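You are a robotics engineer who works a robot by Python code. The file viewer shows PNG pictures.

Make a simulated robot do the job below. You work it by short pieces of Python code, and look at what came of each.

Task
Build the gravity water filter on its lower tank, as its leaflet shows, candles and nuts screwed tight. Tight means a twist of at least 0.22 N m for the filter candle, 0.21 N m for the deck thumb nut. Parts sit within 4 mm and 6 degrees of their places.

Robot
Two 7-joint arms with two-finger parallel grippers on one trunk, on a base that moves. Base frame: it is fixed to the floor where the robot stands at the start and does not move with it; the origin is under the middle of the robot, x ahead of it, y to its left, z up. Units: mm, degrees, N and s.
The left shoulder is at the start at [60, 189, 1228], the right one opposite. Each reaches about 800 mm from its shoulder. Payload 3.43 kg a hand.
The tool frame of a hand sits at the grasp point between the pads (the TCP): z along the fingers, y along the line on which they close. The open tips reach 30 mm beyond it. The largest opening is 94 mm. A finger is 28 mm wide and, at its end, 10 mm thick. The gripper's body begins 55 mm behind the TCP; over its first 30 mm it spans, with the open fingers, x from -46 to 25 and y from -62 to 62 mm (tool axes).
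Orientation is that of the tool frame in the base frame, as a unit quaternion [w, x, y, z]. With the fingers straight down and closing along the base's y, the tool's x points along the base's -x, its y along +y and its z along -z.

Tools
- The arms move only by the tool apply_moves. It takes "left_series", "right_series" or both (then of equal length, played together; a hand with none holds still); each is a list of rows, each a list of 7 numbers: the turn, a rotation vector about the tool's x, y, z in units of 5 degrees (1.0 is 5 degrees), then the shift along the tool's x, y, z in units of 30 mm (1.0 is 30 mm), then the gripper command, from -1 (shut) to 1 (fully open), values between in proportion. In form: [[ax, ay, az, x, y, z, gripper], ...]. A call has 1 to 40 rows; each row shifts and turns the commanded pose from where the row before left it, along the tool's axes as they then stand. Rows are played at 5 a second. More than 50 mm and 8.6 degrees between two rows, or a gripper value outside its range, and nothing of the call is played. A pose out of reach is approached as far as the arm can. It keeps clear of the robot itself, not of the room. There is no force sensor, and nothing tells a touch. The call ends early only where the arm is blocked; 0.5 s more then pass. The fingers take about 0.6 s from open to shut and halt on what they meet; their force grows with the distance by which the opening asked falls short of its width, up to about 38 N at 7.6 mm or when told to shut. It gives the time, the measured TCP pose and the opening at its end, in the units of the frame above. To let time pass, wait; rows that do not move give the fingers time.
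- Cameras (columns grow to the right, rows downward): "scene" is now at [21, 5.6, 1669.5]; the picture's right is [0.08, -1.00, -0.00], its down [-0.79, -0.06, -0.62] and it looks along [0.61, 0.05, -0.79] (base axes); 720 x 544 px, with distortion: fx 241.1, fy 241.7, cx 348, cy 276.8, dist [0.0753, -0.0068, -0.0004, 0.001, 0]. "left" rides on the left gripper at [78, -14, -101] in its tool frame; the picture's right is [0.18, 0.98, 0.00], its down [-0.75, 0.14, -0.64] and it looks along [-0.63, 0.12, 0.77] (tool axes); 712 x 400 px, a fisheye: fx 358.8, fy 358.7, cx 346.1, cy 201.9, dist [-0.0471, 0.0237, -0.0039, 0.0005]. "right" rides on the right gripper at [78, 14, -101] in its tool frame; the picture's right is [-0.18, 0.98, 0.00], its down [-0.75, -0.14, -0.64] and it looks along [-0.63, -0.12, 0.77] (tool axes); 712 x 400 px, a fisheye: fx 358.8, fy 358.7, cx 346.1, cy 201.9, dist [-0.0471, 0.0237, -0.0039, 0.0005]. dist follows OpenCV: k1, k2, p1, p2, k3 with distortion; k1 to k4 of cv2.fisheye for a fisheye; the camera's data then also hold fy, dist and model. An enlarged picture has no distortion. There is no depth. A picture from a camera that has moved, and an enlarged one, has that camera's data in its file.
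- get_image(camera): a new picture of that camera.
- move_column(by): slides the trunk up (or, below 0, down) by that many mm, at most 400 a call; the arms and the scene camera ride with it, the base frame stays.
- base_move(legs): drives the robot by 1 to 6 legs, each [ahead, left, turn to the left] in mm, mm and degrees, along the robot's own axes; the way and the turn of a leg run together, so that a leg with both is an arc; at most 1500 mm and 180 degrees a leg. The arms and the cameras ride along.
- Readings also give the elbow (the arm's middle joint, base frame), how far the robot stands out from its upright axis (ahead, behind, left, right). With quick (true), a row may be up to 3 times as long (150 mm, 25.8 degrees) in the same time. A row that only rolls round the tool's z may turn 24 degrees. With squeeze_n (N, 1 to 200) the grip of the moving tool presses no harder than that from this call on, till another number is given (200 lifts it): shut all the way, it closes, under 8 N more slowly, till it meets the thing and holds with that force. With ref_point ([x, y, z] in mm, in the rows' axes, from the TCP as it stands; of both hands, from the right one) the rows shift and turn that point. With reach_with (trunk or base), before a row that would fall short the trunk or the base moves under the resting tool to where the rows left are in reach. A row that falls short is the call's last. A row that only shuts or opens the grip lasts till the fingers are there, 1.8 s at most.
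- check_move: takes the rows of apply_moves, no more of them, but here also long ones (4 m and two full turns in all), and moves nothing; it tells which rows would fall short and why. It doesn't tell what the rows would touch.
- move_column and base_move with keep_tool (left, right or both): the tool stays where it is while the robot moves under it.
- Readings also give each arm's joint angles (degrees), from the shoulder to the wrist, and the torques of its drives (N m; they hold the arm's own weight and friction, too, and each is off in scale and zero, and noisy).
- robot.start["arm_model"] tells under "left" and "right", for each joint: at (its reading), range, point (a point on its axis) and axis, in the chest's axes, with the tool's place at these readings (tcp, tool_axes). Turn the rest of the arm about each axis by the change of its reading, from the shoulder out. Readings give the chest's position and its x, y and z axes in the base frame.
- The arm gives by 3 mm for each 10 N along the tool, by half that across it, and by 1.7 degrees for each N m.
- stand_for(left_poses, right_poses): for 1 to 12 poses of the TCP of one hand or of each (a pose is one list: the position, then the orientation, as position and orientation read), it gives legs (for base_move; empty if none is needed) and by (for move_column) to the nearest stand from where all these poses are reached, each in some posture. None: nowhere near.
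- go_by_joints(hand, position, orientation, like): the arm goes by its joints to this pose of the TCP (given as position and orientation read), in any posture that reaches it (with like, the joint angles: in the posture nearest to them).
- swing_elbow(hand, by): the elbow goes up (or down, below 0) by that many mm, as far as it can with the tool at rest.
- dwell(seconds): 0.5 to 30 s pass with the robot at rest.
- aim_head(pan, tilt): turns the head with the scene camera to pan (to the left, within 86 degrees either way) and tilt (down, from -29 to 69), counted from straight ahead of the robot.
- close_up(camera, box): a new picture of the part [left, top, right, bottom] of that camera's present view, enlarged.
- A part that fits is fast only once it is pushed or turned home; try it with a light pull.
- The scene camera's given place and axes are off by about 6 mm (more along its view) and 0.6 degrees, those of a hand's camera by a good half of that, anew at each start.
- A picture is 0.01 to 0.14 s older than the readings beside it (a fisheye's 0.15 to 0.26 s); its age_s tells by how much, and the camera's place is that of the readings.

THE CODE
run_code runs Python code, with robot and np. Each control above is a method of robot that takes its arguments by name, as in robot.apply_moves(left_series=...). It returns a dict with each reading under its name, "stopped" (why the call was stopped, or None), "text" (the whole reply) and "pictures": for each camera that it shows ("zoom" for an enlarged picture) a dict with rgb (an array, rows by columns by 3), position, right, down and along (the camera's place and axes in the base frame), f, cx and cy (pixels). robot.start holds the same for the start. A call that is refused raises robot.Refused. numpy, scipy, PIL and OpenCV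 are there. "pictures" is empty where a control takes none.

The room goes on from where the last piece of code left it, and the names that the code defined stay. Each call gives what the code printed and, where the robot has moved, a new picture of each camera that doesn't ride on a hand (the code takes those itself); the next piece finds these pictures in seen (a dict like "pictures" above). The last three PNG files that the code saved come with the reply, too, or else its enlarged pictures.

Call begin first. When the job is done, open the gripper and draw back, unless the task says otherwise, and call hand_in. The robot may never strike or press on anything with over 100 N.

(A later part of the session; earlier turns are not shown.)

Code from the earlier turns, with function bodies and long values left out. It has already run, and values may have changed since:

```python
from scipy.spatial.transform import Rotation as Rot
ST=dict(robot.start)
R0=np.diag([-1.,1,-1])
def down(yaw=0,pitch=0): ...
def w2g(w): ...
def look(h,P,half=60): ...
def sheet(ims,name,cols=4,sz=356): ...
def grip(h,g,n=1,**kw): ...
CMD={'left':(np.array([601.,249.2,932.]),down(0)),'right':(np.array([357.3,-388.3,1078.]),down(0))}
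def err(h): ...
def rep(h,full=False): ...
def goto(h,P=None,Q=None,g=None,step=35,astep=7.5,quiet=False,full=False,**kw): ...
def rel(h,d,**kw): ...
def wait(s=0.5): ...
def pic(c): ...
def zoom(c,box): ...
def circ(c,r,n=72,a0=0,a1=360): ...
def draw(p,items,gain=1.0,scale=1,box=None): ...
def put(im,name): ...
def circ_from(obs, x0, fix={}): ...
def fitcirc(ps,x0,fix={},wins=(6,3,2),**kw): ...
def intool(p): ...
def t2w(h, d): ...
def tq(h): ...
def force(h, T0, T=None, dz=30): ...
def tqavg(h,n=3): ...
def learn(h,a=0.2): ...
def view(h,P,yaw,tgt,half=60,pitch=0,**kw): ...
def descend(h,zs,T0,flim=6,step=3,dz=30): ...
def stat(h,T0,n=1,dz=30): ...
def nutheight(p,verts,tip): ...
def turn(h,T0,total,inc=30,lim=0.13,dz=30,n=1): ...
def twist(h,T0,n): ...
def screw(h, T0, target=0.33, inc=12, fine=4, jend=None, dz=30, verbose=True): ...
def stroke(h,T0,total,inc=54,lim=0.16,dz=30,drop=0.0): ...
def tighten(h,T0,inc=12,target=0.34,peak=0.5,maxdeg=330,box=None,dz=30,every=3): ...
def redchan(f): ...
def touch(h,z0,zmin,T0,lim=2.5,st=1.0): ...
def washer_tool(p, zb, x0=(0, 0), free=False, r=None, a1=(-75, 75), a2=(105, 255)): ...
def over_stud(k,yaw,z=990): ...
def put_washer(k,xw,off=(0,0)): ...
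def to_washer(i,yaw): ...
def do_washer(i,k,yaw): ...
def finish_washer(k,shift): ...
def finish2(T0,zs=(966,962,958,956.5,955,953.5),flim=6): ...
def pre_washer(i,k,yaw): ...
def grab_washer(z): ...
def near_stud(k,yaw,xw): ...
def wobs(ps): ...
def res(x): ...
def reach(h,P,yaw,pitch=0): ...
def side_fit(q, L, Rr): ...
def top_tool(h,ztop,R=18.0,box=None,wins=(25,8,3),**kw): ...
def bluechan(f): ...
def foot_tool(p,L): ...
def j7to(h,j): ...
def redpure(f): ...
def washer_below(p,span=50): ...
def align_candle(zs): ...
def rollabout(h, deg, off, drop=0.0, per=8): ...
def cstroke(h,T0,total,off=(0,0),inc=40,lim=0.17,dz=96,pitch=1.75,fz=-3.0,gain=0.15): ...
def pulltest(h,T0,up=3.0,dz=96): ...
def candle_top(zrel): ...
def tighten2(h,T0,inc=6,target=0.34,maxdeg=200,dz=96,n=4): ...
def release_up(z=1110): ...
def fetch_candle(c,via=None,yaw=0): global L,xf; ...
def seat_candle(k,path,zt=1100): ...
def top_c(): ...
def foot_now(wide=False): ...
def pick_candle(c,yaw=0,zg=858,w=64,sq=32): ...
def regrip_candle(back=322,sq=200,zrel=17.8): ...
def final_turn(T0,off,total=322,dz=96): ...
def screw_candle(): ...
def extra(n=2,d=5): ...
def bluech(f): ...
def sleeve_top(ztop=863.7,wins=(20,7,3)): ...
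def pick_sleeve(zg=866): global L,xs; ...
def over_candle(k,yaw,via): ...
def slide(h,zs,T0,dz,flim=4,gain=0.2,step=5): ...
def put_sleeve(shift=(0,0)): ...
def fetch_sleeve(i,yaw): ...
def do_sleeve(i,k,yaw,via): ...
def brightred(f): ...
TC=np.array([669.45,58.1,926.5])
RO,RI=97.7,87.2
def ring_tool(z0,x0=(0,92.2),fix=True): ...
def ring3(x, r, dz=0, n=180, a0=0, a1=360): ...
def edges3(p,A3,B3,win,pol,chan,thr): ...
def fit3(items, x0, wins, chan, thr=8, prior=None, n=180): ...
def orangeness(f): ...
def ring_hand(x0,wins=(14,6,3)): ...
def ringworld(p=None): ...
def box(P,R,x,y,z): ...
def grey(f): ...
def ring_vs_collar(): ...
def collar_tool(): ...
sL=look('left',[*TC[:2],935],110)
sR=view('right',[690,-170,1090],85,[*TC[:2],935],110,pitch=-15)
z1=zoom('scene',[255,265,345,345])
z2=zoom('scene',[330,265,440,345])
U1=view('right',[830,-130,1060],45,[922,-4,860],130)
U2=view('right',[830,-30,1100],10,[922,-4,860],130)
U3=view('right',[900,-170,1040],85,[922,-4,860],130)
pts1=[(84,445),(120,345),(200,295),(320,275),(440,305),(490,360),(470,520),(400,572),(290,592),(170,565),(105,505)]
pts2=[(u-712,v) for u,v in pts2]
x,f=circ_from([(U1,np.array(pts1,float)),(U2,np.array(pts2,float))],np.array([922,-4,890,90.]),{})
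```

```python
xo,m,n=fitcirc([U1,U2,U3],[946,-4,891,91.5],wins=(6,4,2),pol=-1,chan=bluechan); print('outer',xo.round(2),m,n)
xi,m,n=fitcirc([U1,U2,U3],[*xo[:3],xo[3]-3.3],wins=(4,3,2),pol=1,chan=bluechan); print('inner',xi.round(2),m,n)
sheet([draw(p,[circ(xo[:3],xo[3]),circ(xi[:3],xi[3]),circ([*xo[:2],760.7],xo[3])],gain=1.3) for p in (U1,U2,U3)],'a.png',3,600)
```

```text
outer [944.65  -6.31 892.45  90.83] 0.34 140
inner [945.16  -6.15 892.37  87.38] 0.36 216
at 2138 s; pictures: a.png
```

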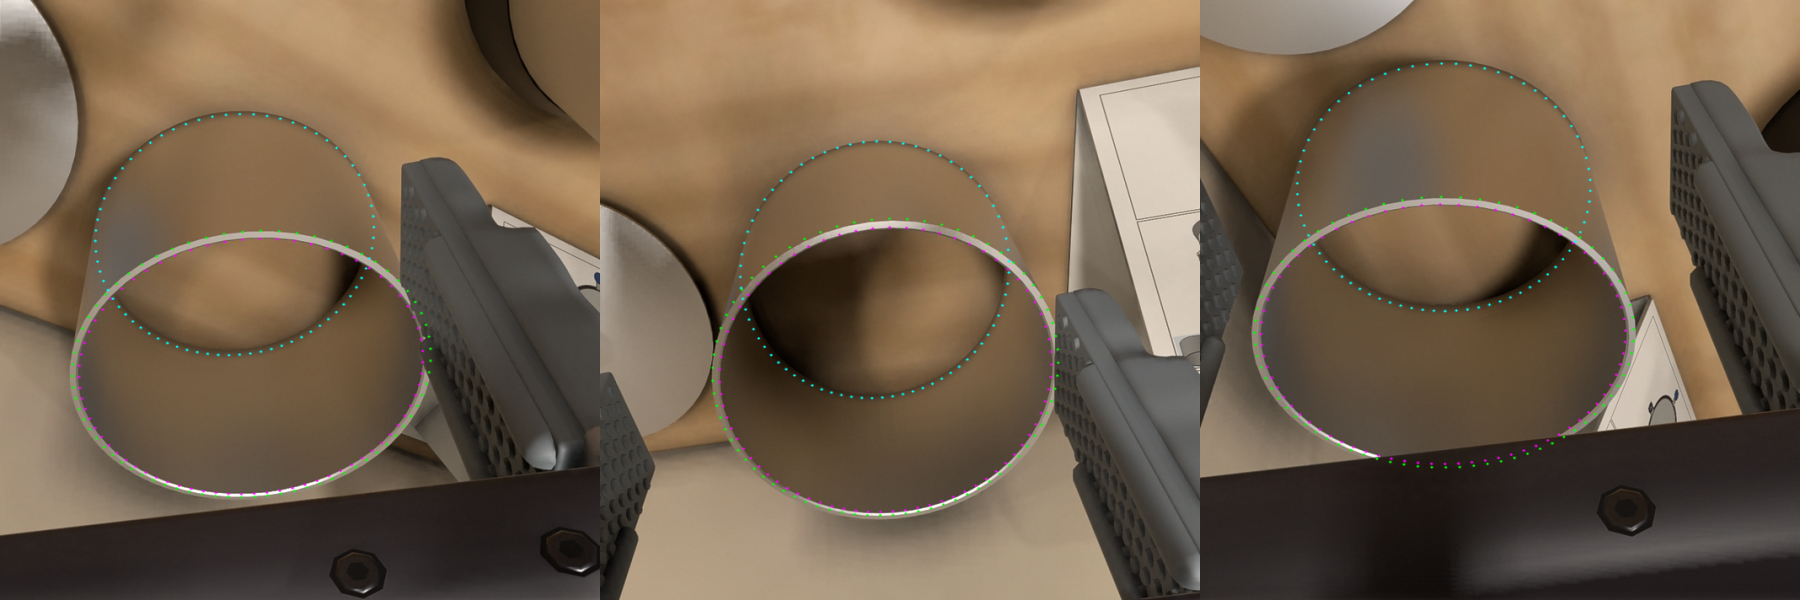

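```python
UC=np.array([944.9,-6.2]); URO,URI,UH=90.7,87.4,131.6
def ugrip(c,yaw,z,r=89.05):
    a=np.radians(yaw+270); return np.array([c[0]+r*np.cos(a),c[1]+r*np.sin(a),z])
for yaw in (-30,-10,7.25):
    for z in (868,1000,1185):
        print(yaw,z,ugrip(UC,yaw,z).round(),reach('right',ugrip(UC,yaw,z),yaw)[:150])
for z in (1185,1045): print(z,reach('right',ugrip(TC,7.25,z),7.25))
print({k:v for k,v in ST.items() if 'chest' in k or 'trunk' in k or 'column' in k})
```

```text
-30 868 [900. -83. 868.] every row is in reach
-30 1000 [ 900.  -83. 1000.] every row is in reach
-30 1185 [ 900.  -83. 1185.] right hand would fall short: row 5 (row 5: joint 6 at its end (1 is at the shoulder); short by 14.0 mm and 9.0 degrees; the last pose is in reach with
-10 868 [929. -94. 868.] every row is in reach
-10 1000 [ 929.  -94. 1000.] every row is in reach
-10 1185 [ 929.  -94. 1185.] right hand would fall short: row 4 (row 4: joint 6 at its end (1 is at the shoulder); short by 40.0 mm and 22.0 degrees; the last pose is in reach wit
7.25 868 [956. -95. 868.] every row is in reach
7.25 1000 [ 956.  -95. 1000.] every row is in reach
7.25 1185 [ 956.  -95. 1185.] right hand would fall short: row 3, 4 (row 3: joint 6 at its end (1 is at the shoulder); short by 20.0 mm and 8.0 degrees; the last pose is in reach w
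1185 every row is in reach
1045 every row is in reach
{'trunk travel left (down, up)': [-870.0, 120.0], 'chest position': [363.3, 1.5, 1299.2], 'chest axes': [[1.0, 0.0, -0.0019], [0.0, 1.0, -0.0005], [0.0019, 0.0005, 1.0]]}
at 2138 s; pictures: scene
```

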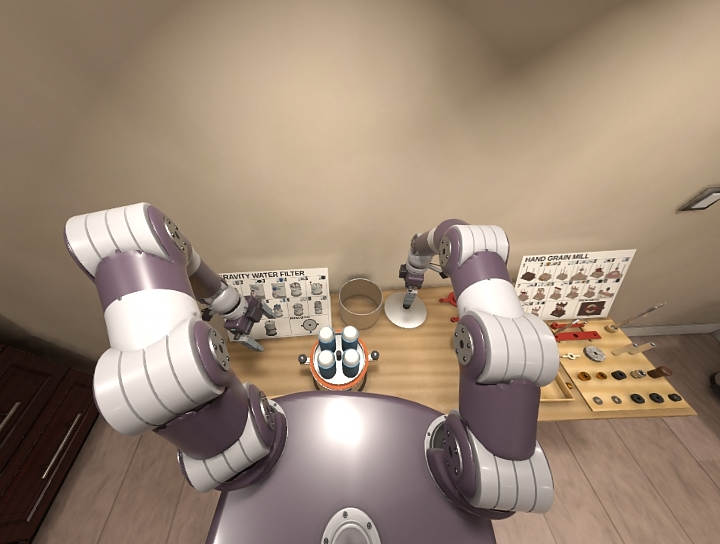

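```python
goto('right',[890,-130,1020],down(30),g=w2g(36),quiet=True)
goto('right',ugrip(UC,-20,945),down(-20),quiet=True); wait(); print(learn('right')); goto('right',ugrip(UC,-20,940),down(-20))
p=pic('right')
xo2,m,n=fitcirc([p],[*UC,892.4,URO],fix={2:892.4},wins=(4,3,2),pol=-1,chan=bluechan,a0=100,a1=235); print(xo2.round(2),m,n)
put(draw(p,[circ([*UC,892.4],URO),circ([*UC,892.4],URI)],gain=1.3,scale=2),'a.png')
```

```text
[0.1  0.02 0.29]
right t 2143.1 cmd [914.4 -89.9 940. ] yaw -20.0 err [-0.1 -0.5 -0.6] [0.4 0.1 0.3] w 35.9 T [-0.35, -23.56, -13.9, -5.21, -0.08, -0.05, 0.01]
[958.5    5.59 892.4  108.96] 0.09 17
at 2143 s; pictures: scene, a.png
```

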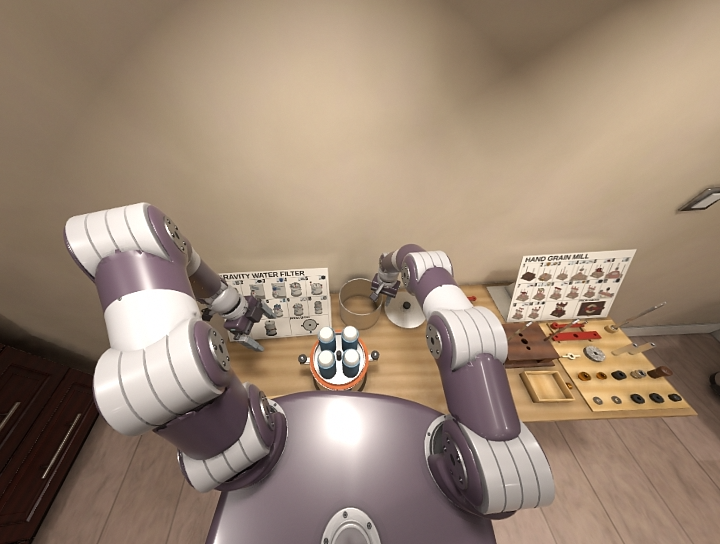

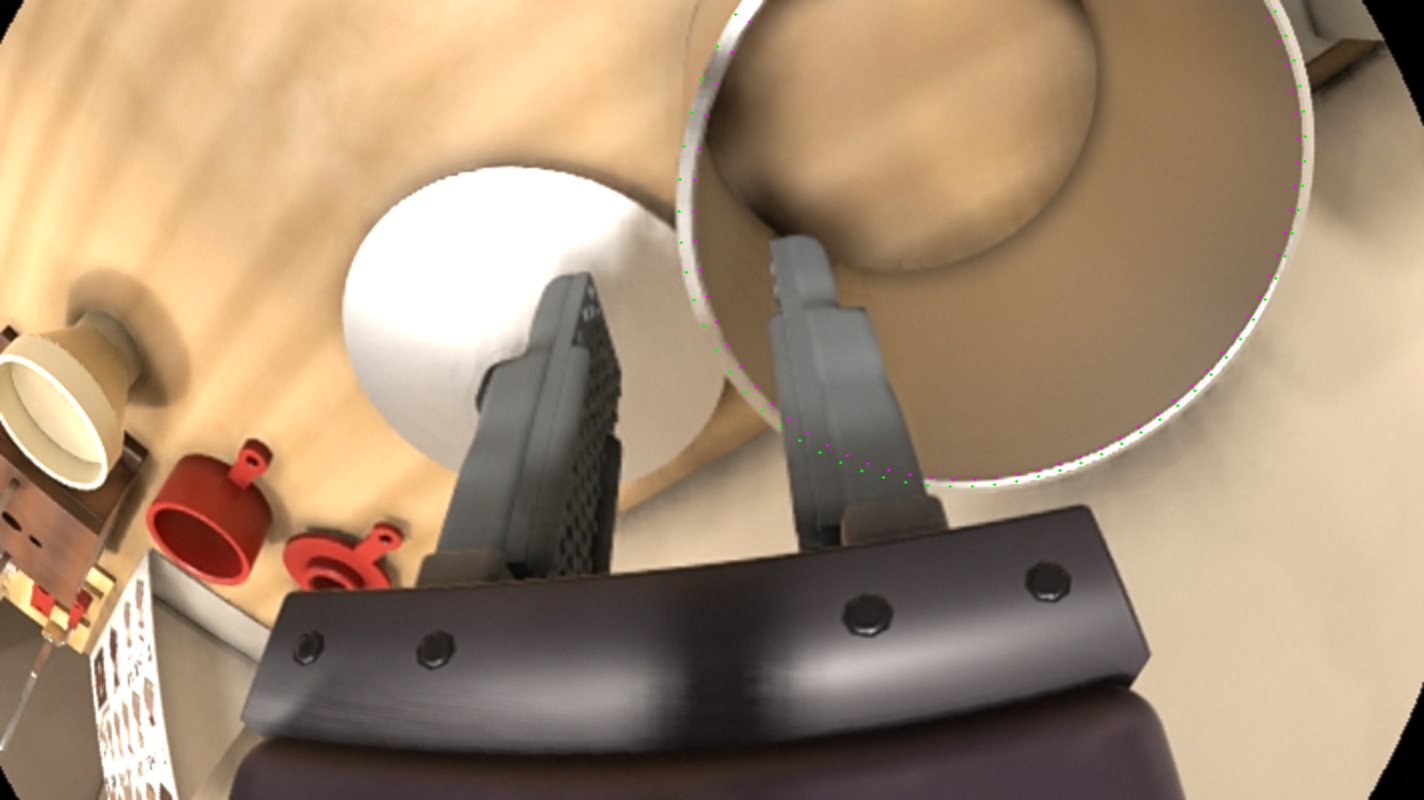

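```python
xo2,m,n=fitcirc([p],[*UC,892.4,URO],fix={2:892.4},wins=(4,3,2),pol=-1,chan=bluechan); print(xo2.round(2),m,n)
xi2,m,n=fitcirc([p],[*UC,892.4,URI],fix={2:892.4},wins=(4,3,2),pol=1,chan=bluechan); print(xi2.round(2),m,n)
c=(xo2[:2]+xi2[:2])/2
UC=(UC+c)/2; print(UC)
goto('right',ugrip(UC,-20,925,88.5),step=10,quiet=True); T0=tqavg('right',3)
descend('right',[910,895,880,870],T0,step=8)
p=pic('right'); put(draw(p,[circ([*UC,892.4],URO),circ([*UC,892.4],URI)],gain=1.3,scale=2),'a.png')
```

```text
[944.94  -4.5  892.4   92.95] 0.32 48
[944.99  -5.22 892.4   88.03] 0.13 56
[944.93  -5.53]
z 910.0 F [ 0.2 -0.1 -0.3] T7 0.00 err [ 0.8 -0.6  0.3] [0.4 0.1 0.3] w 35.9
z 895.0 F [-0.2  0.1 -0.3] T7 0.03 err [ 0.6 -0.3  0.3] [0.4 0.1 0.3] w 35.9
z 880.0 F [ 0.2 -0.1 -0.7] T7 0.00 err [-1.8 -1.5 -0.3] [0.4 0.1 0.3] w 35.9
z 870.0 F [ 0.2  0.1 -0.8] T7 -0.01 err [ 0.   0.3 -1.5] [0.4 0.1 0.3] w 35.9
at 2151 s; pictures: scene, a.png
```

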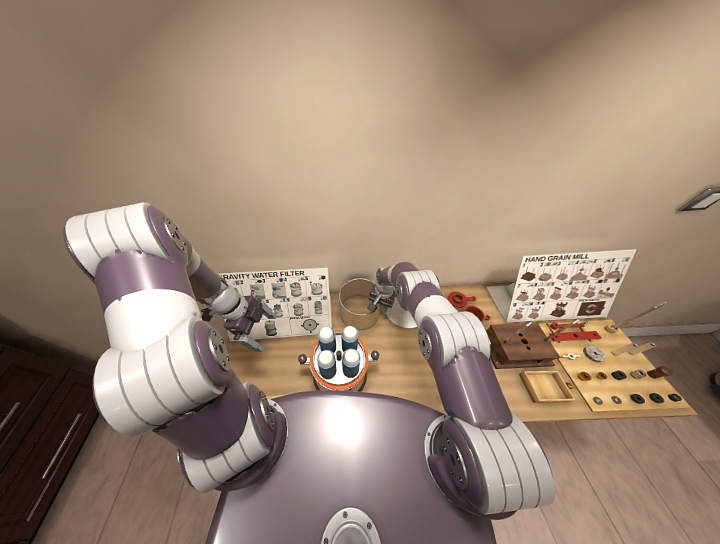

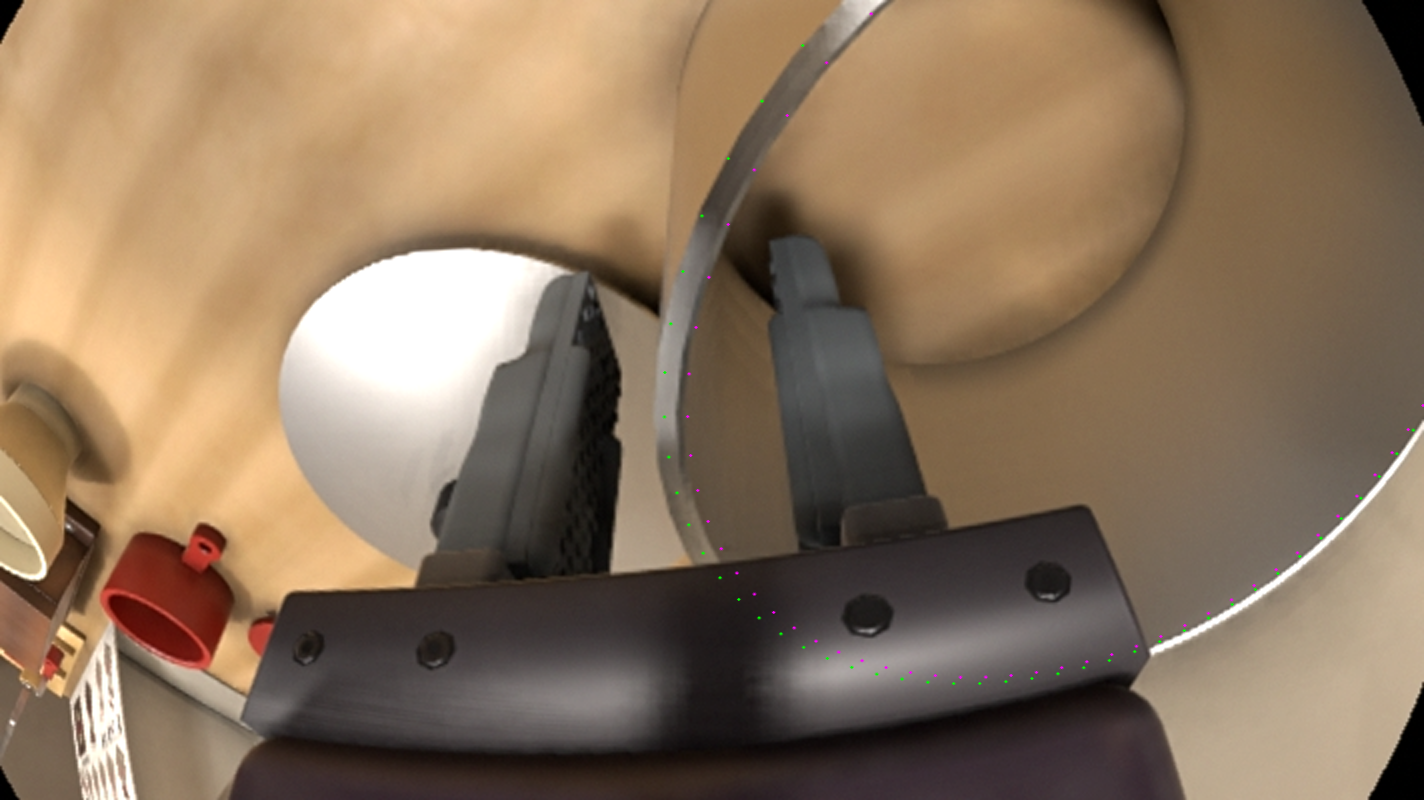

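```python
q=intool(p)
zq=892.4-p['eP'][2]; print('eP',p['eP'],zq)
x0=[0,88.0,zq,0,0]
it=[(q,URO+0.5,0,-1,205,285),(q,URI+0.5,0,1,205,285),(q,URI+0.5,0,1,20,65),(q,URO+0.5,0,-1,20,65)]
xq,m,n=fit3(it,x0,(8,5,3),bluechan,thr=3,prior=np.array([.01,.01,.01,20,20])); print(xq.round(2),m,n)
put(draw(q,[ring3(xq,URO+.5,0,120,0,360),ring3(xq,URI+.5,0,120,0,360)],gain=1.3,scale=2),'a.png')
```

```text
eP [915.01 -88.68 869.66] 22.741798409630633
[-0.68 88.53 26.26 -0.83  0.  ] 0.49 562
at 2151 s; pictures: a.png
```

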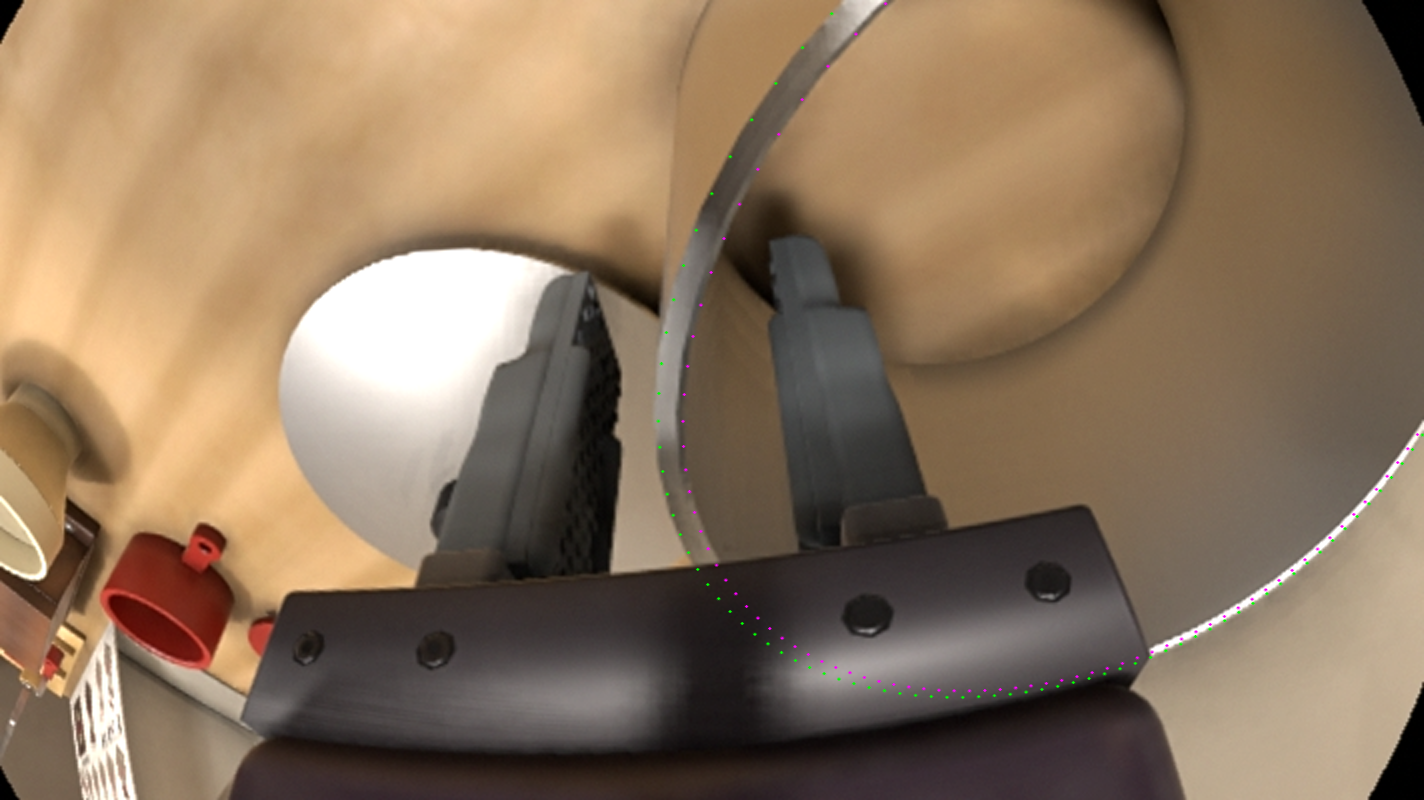

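```python
rel('right',t2w('right',[0,-0.5,0]),quiet=True)
grip('right',w2g(12)); T00=tqavg('right',3)
grip('right',-1,squeeze_n=200); wait(); print('w',ST['right_gripper_width'], force('right',T00,tqavg('right',2)).round(1))
pA=pic('right')
for z in (873,877,885,895):
    P=CMD['right'][0].copy(); P[2]=z; goto('right',P,step=4,quiet=True); T=tqavg('right',2)
    print(z,force('right',T00,T,0).round(1),(T-T00).round(2),*[e.round(1) for e in err('right')],ST['right_gripper_width'])
pB=pic('right')
sheet([pA,pB],'a.png',2,712)
```

```text
w 7.6 [ 1.1  0.2 -0.3]
873 [0.6 0.7 4.8] [ 0.02 -2.5  -2.17 -1.04  0.1  -0.14  0.  ] [-0.8  1.  -2.7] [-0.2  0.   0.3] 7.7
877 [1.2 1.3 5.5] [ 0.07 -3.37 -2.67 -1.4   0.19 -0.3  -0.01] [-1.2  0.1 -1.8] [-0.4  0.2  0.2] 7.7
885 [0.9 1.3 6.3] [ 0.13 -3.32 -3.06 -1.55  0.21 -0.24 -0.02] [-1.3  0.7  0.5] [0.  0.1 0.1] 7.7
895 [1.1 1.3 5.7] [ 0.01 -3.22 -2.81 -1.4   0.19 -0.27 -0.  ] [-1.5  0.8 -0.3] [-0.1  0.1  0.2] 7.7
at 2163 s; pictures: scene, a.png
```

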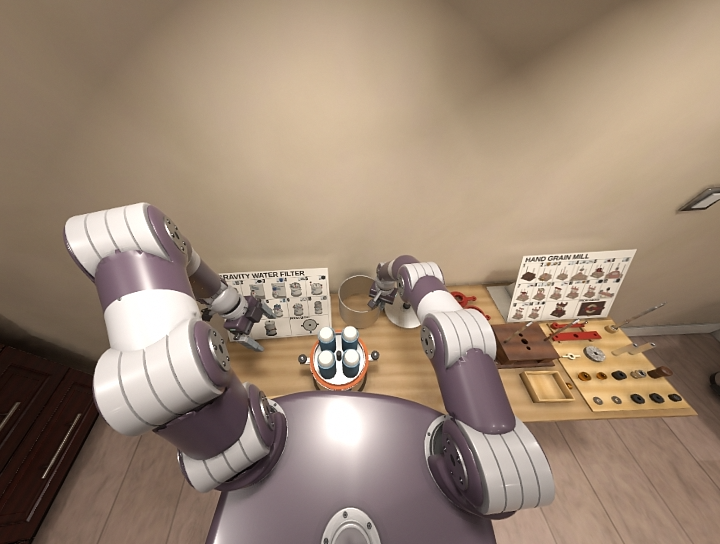

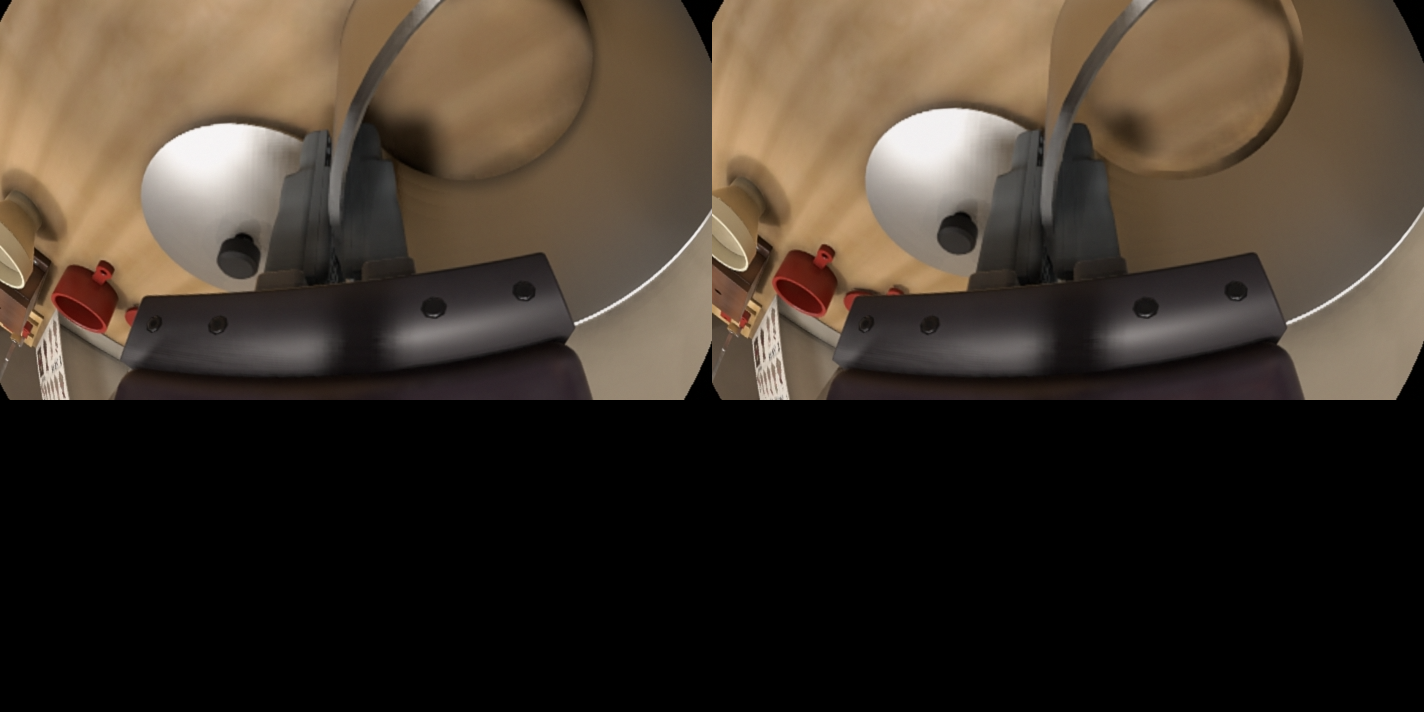

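```python
def tank_hand(p,x0,wins=(8,5,3)):
    q=intool(p)
    it=[(q,URO+0.3,0,-1,205,255),(q,URI+0.5,0,1,205,255),(q,URI+0.5,0,1,25,65),(q,URO+0.3,0,-1,25,65)]
    return fit3(it,x0,wins,bluechan,thr=3,prior=np.array([.01,.01,.01,.3,.3])),q
for pp in (pA,pB):
    (xq,m,n),q=tank_hand(pp,[-0.7,89,25,0,0]); print(xq.round(2),m,n)
goto('right',[912,-100,990],step=15,quiet=True)
goto('right',[840,-230,1030],down(0),step=20,astep=4,quiet=True)
goto('right',[790,-230,1120],down(7.25),step=20,astep=4)
pC=pic('right'); (xq,m,n),q=tank_hand(pC,[-0.7,89,25,0,0]); print(xq.round(2),m,n)
put(draw(q,[ring3(xq,URO+.3,0,120,0,360),ring3(xq,URI+.5,0,120,0,360),ring3(xq,URI+.5,-UH,120,0,360)],gain=1.3,scale=2),'a.png')
```

```text
[-2.69 88.19 28.93 -2.05  1.26] 0.33 533
[-2.72 88.28 28.63 -2.28  1.26] 0.29 511
right t 2169.0 cmd [ 790. -230. 1120.] yaw 7.3 err [1.3 0.4 1.3] [-0.2  0.1  0.2] w 7.7 T [-0.51, -16.82, -14.79, -6.44, 0.11, 0.04, 0.04]
[-2.04 88.07 26.52 -1.68  1.45] 0.49 511
at 2169 s; pictures: scene, a.png
```

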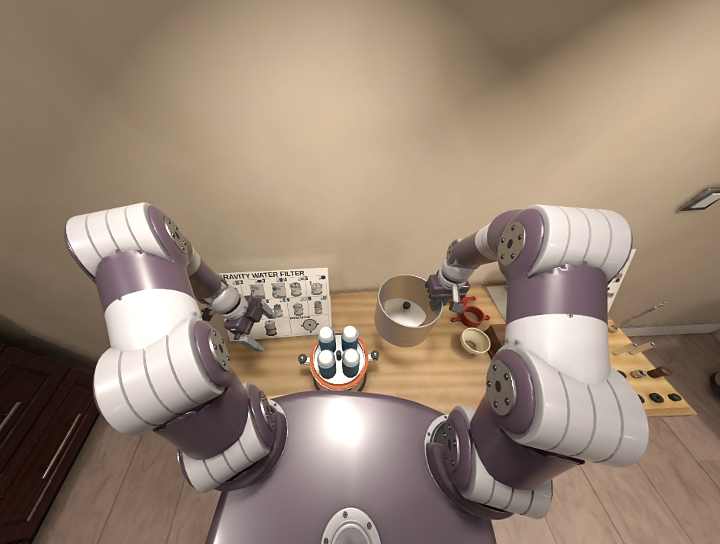

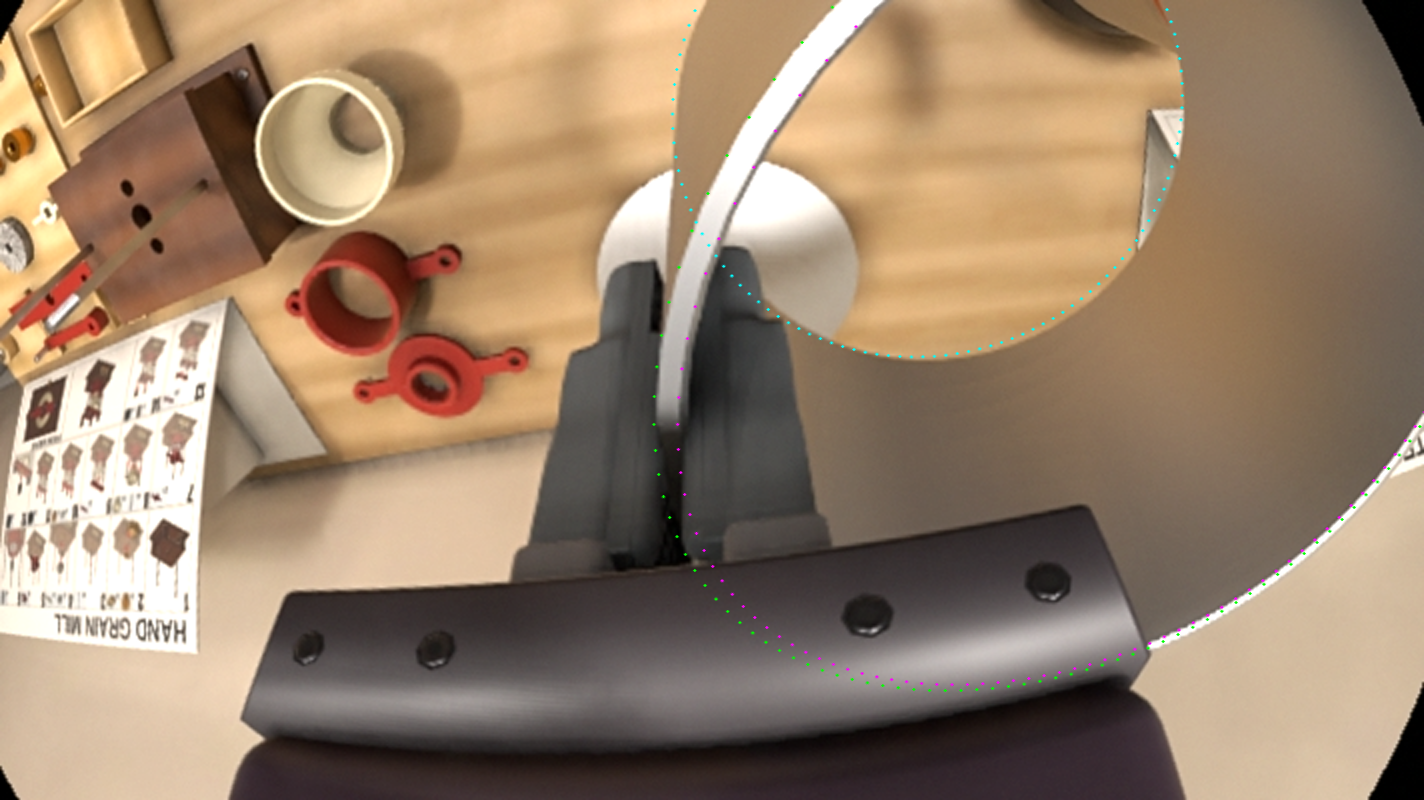

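```python
def tank_hand(p,x0,wins=(8,5,3),pr=.1):
    q=intool(p)
    it=[(q,URO+0.3,0,-1,205,255),(q,URI+0.5,0,1,205,255),(q,URI+0.5,0,1,25,65),(q,URO+0.3,0,-1,25,65),(q,URI+0.5,-UH,-1,-40,60),(q,URI+0.5,-UH,-1,85,120)]
    return fit3(it,x0,wins,lambda f:f[...,0]*0.5+f[...,1]*0.5,thr=3,prior=np.array([.01,.01,.01,pr,pr])),q
(xq,m,n),q=tank_hand(pC,[-1,88.5,25,-1,0.5]); print(xq.round(2),m,n)
put(draw(q,[ring3(xq,URO+.3,0,120,0,360),ring3(xq,URI+.5,0,120,0,360),ring3(xq,URI+.5,-UH,120,0,360)],gain=1.3,scale=2),'a.png')
print(ST['left_joint angles'])
for P,yaw,pt in [([690,330,1030],-95,-45),([660,330,1030],-85,-45),([640,320,1040],-80,-50),([690,340,1050],-95,-35)]:
    print(P,yaw,pt,reach('left',P,yaw,pt))
```

```text
[-0.91 88.06 25.2  -0.99  0.69] 0.4 878
[31.8, 16.7, 40.5, 103.2, 29.0, 35.1, -152.9]
[690, 330, 1030] -95 -45 left hand would fall short: row 1 (row 1: joint 6 at its end (1 is at the shoulder); short by 6.0 mm and 2.0 degrees; another posture of the arm reaches the last pose; with reach_with the robot looks for a place from which the rows are in reach)
[660, 330, 1030] -85 -45 every row is in reach
[640, 320, 1040] -80 -50 every row is in reach
[690, 340, 1050] -95 -35 every row is in reach
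at 2169 s; pictures: scene, a.png
```

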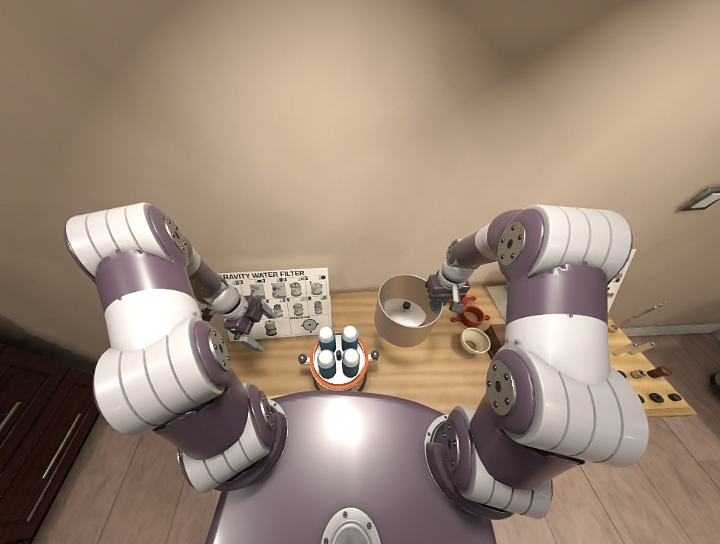

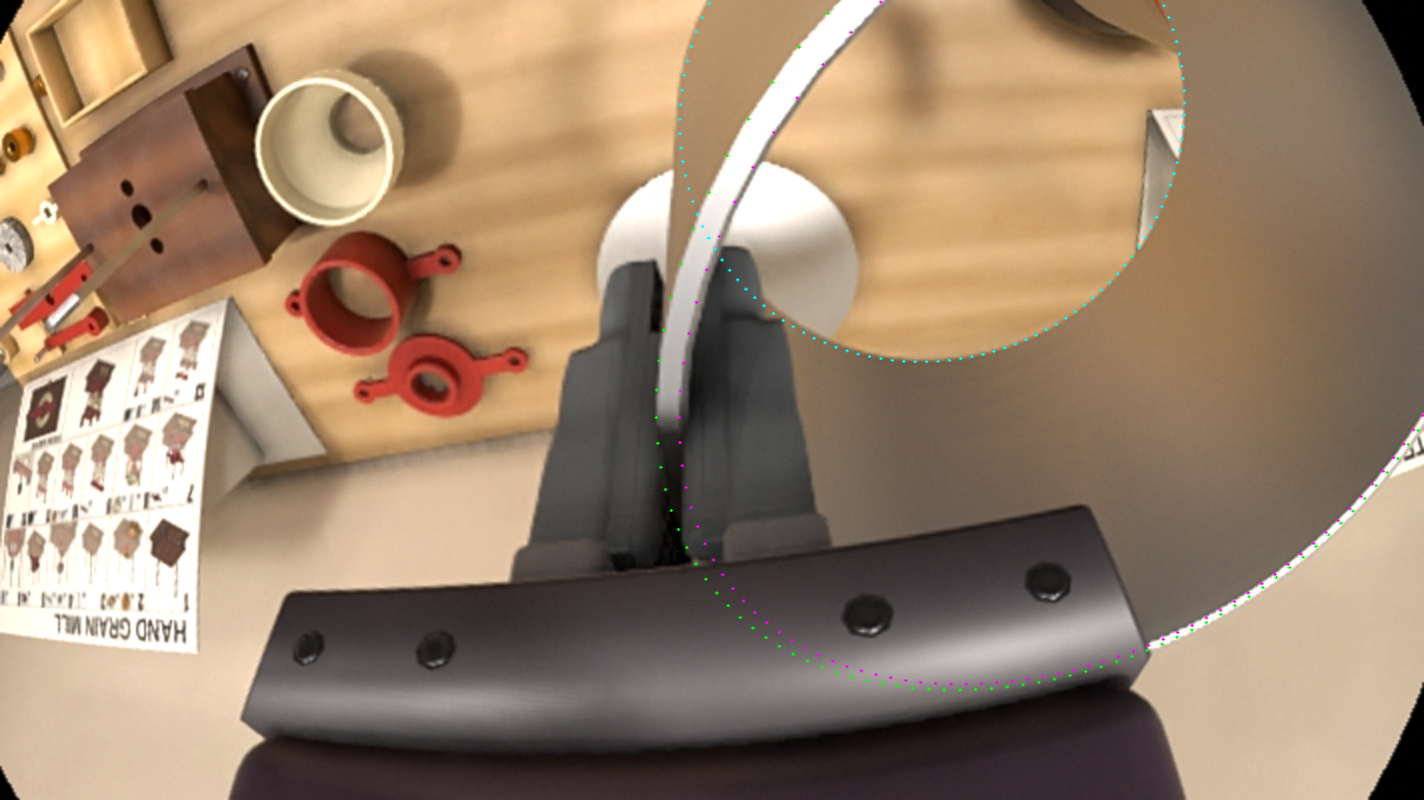

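```python
XU=xq.copy()
def tank_cmd(c,zb,yaw=7.25,X=None):
    X=XU if X is None else X
    Rt=Rot.from_rotvec(np.radians([X[3],X[4],0])).as_matrix()
    Rw=Rot.from_euler('z',yaw,degrees=True).as_matrix()@Rt.T     # hand-down frame -> world
    b=X[:3]+Rt@np.array([0,0,-UH])
    return np.array([c[0],c[1],zb])-Rw@b, Rw@R0
print(R0, down(0))
P,Q=tank_cmd([778,-142],1080); print(P,Q.round(3))
goto('left',[660,330,1040],down(-85,-45),quiet=True); wait(); print(learn('left'),ST['left_joint angles'])
r=goto('right',[750,-220,1150],step=15,quiet=True)
P,Q=tank_cmd([710,-120],1080); r=goto('right',P,Q,step=15); wait()
pl=pic('left'); put(draw(pl,[circ([710,-120,1080],URO),circ([710,-120,1080+UH],URO),circ([*TC[:2],945.4],85.2)],gain=1.3,scale=2),'a.png')
```

```text
[[-1.  0.  0.]
 [ 0.  1.  0.]
 [ 0.  0. -1.]] [[-1.  0.  0.]
 [ 0.  1.  0.]
 [ 0.  0. -1.]]
[ 790.27 -228.76 1184.89] [[-0.99 -0.13  0.01]
 [-0.13  0.99  0.02]
 [-0.01  0.02 -1.  ]]
[ 1.49 -0.08  0.74] [51.5, 42.3, 28.0, 96.5, 36.5, 55.2, -169.1]
right t 2173.9 cmd [ 722.3 -206.8 1184.9] yaw 7.3 err [0.5 0.5 1.7] [-0.   0.1 -0.1] w 7.7 T [-0.17, -10.79, -14.17, -6.76, 0.19, 0.22, -0.02]
at 2174 s; pictures: scene, a.png
```

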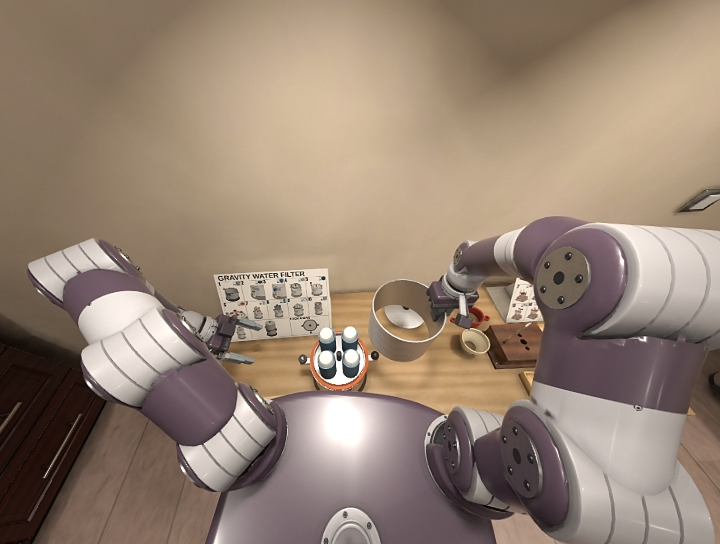

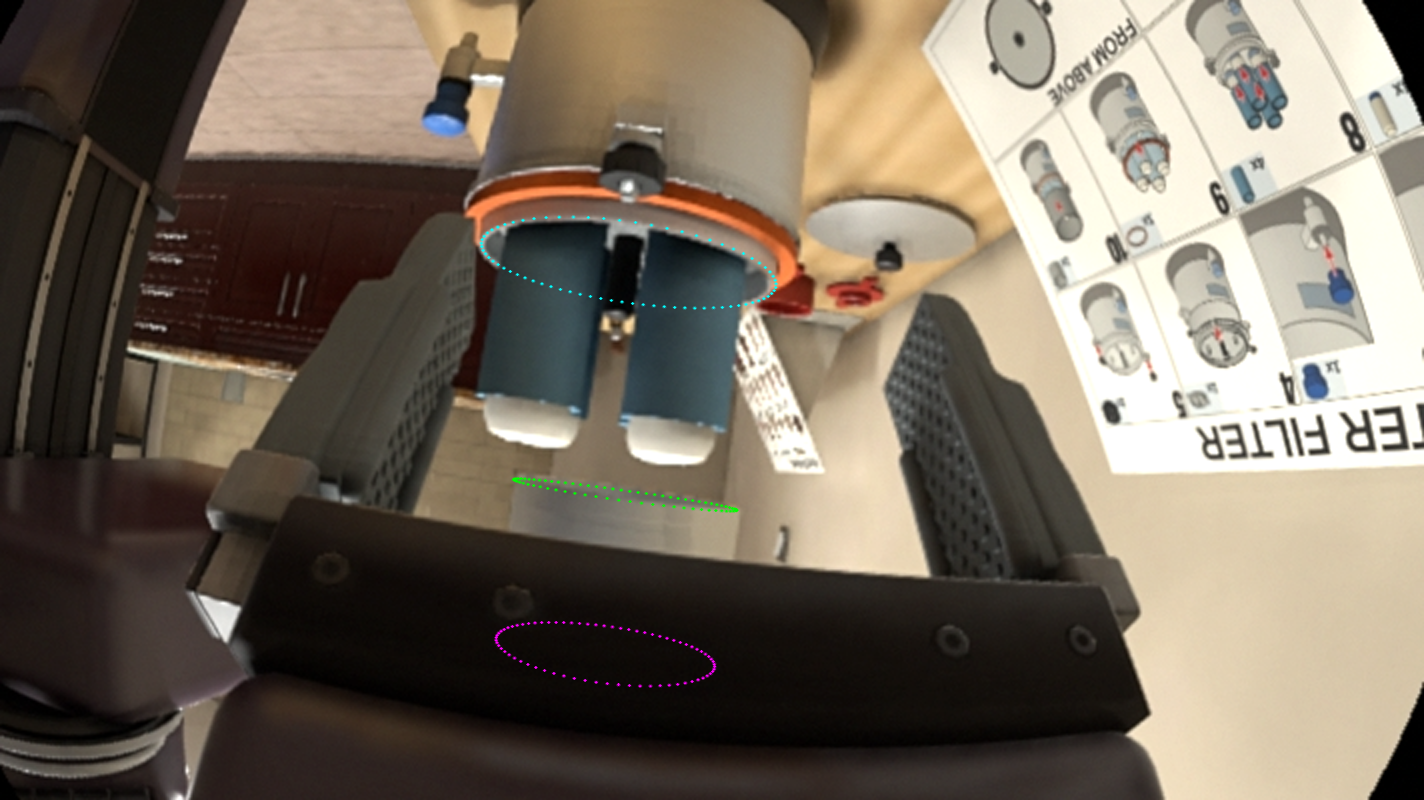

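```python
P,Q=tank_cmd(TC,1080); r=goto('right',P,Q,step=14,full=True); wait()
P,Q=tank_cmd(TC,1064); r=goto('right',P,Q,step=6,full=True); wait()
sl=look('left',[*TC[:2],1010],115); pr=pic('right')
(xq,m,n),q=tank_hand(pr,XU,(4,3)); print(xq.round(2),m,n)
put(draw(sl,[circ([*TC[:2],1064],URO),circ([*TC[:2],945.4],85.2)],gain=1.3),'a.png')
put(draw(pr,[circ([*TC[:2],1064],URI+.5),circ([*TC[:2],945.4],85.2),circ([*TC[:2],935.9],RO)],gain=1.3,scale=2),'b.png')
```

```text
right t 2177.7 cmd [ 681.7  -28.7 1184.9] yaw 7.3 err [-1.4  1.8  0.5] [ 0.1  0.3 -0.1] w 7.7 T [-0.52, -11.75, -14.04, -7.11, 0.09, -0.28, 0.04] J [-31.2, -4.2, 37.6, 108.1, 1.3, 37.6, 23.1]
right t 2179.3 cmd [ 681.7  -28.7 1168.9] yaw 7.3 err [-0.6  1.3 -0.4] [-0.1  0.  -0.1] w 7.7 T [-0.16, -12.82, -14.74, -6.31, 0.18, -0.15, 0.0] J [-31.1, -3.6, 39.0, 107.8, 1.3, 35.8, 22.9]
[-1.04 88.06 25.33 -1.16  0.61] 0.42 869
at 2180 s; pictures: scene, a.png, b.png
```

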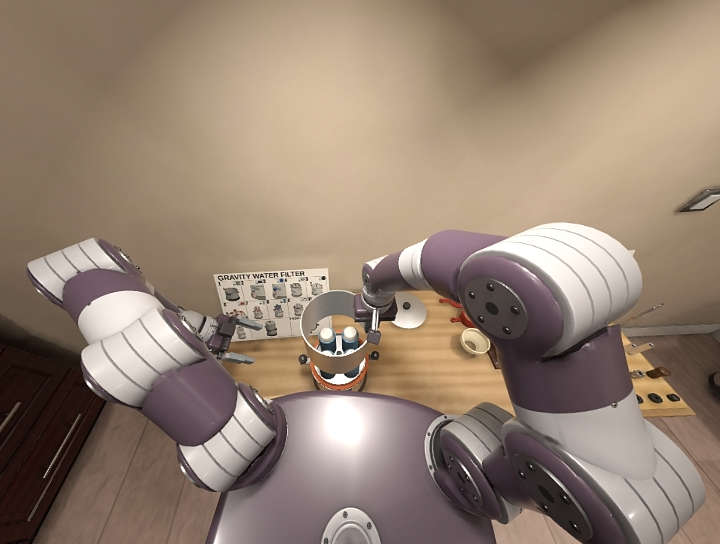

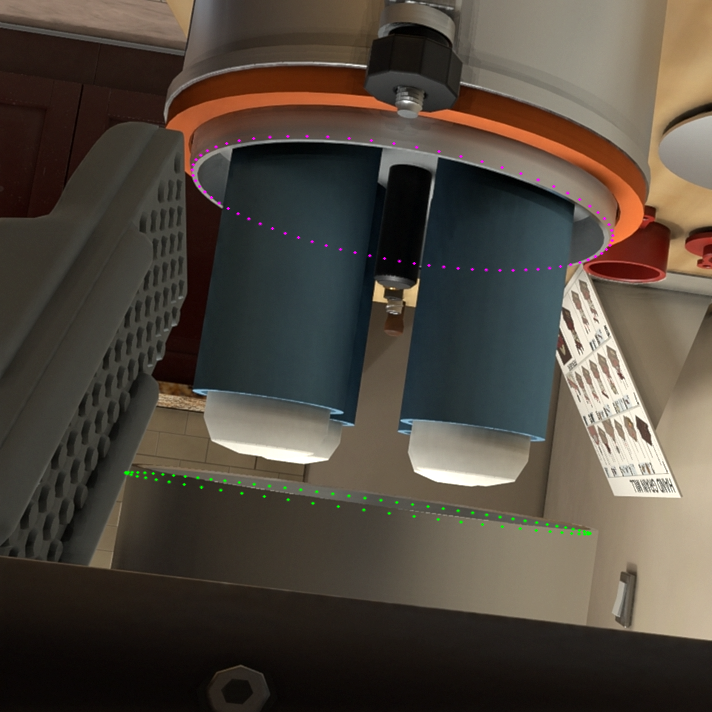

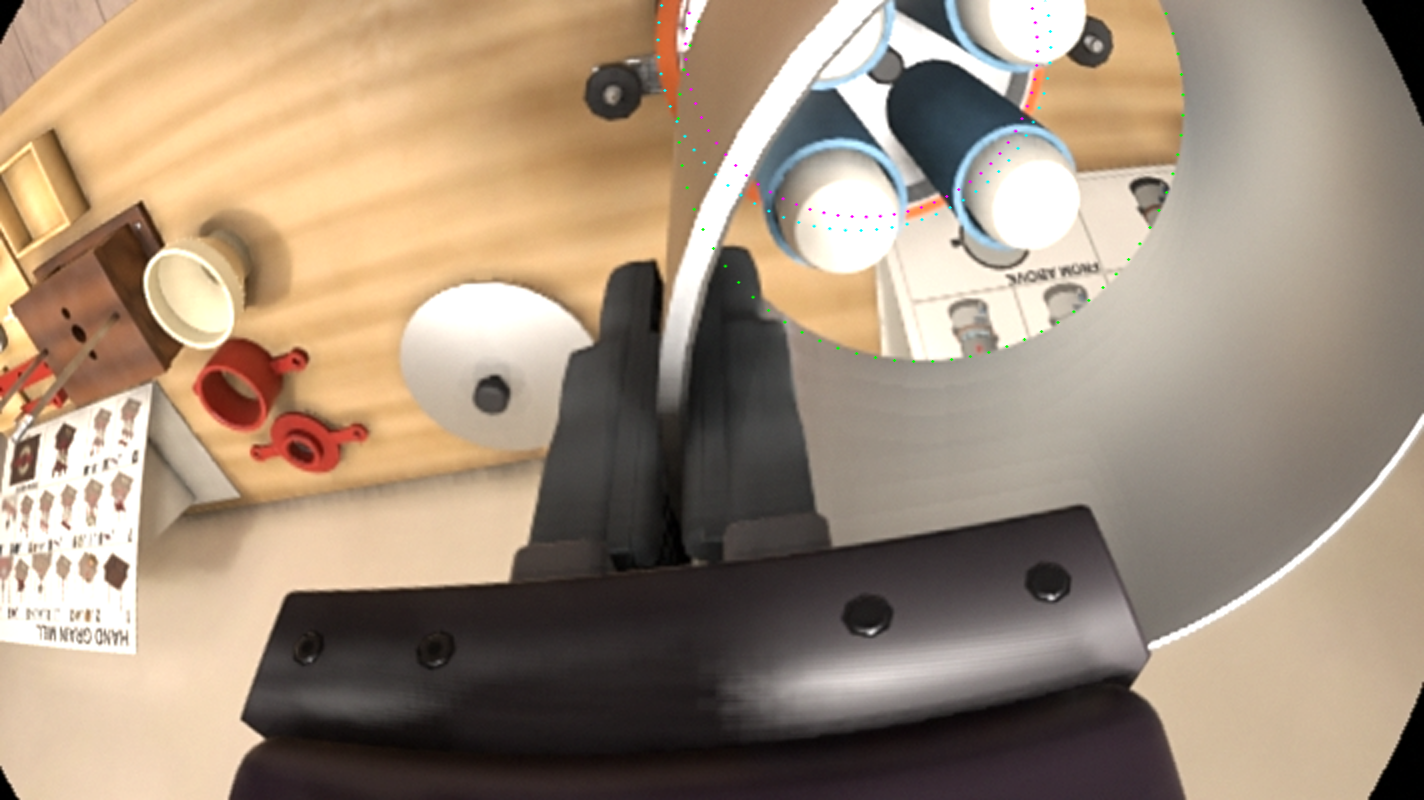

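```python
OFF=np.array([-1.2,0.])
P,Q=tank_cmd(TC[:2]+OFF,1058); goto('right',P,Q,step=4,quiet=True); T0=tqavg('right',3)
dzb=CMD['right'][0][2]-1058; print(dzb)
hit,T0=slide('right',[z+dzb for z in (1048,1038,1028,1018,1005,990,975,962,954)],T0,105,flim=4,gain=0.0,step=6)
sl=look('left',[*TC[:2],960],100); pr=pic('right'); rep('right')
put(draw(sl,[circ([*TC[:2],954],URO),circ([*TC[:2],945.4],85.2)],gain=1.3),'a.png')
put(draw(pr,[circ([*TC[:2],954],URI+.5),circ([*TC[:2],945.4],85.2),circ([*TC[:2],935.9],RO)],gain=1.3,scale=2),'b.png')
```

```text
104.89496550922263
[(1152.9, [0.0, -0.1, 0.2], 1153.4), (1142.9, [-0.2, 0.1, 0.5], 1144.1), (1132.9, [-0.0, -0.1, 0.3], 1133.4), (1122.9, [0.3, -0.4, -0.2], 1123.3), (1109.9, [0.0, -0.0, -0.6], 1110.8), (1094.9, [-0.3, -0.1, 1.1], 1095.5), (1079.9, [-0.2, -0.5, 0.6], 1081.7), (1066.9, [-0.2, -0.4, 0.7], 1066.7), (1058.9, [-0.2, -0.2, 0.5], 1058.7)]
right t 2194.3 cmd [ 680.5  -28.7 1058.9] yaw 7.3 err [-2.1 -0.7 -0.2] [ 0.1  0.2 -0. ] w 7.7 T [-0.33, -15.17, -13.63, -4.22, 0.02, -0.21, 0.01]
at 2194 s; pictures: scene, a.png, b.png
```

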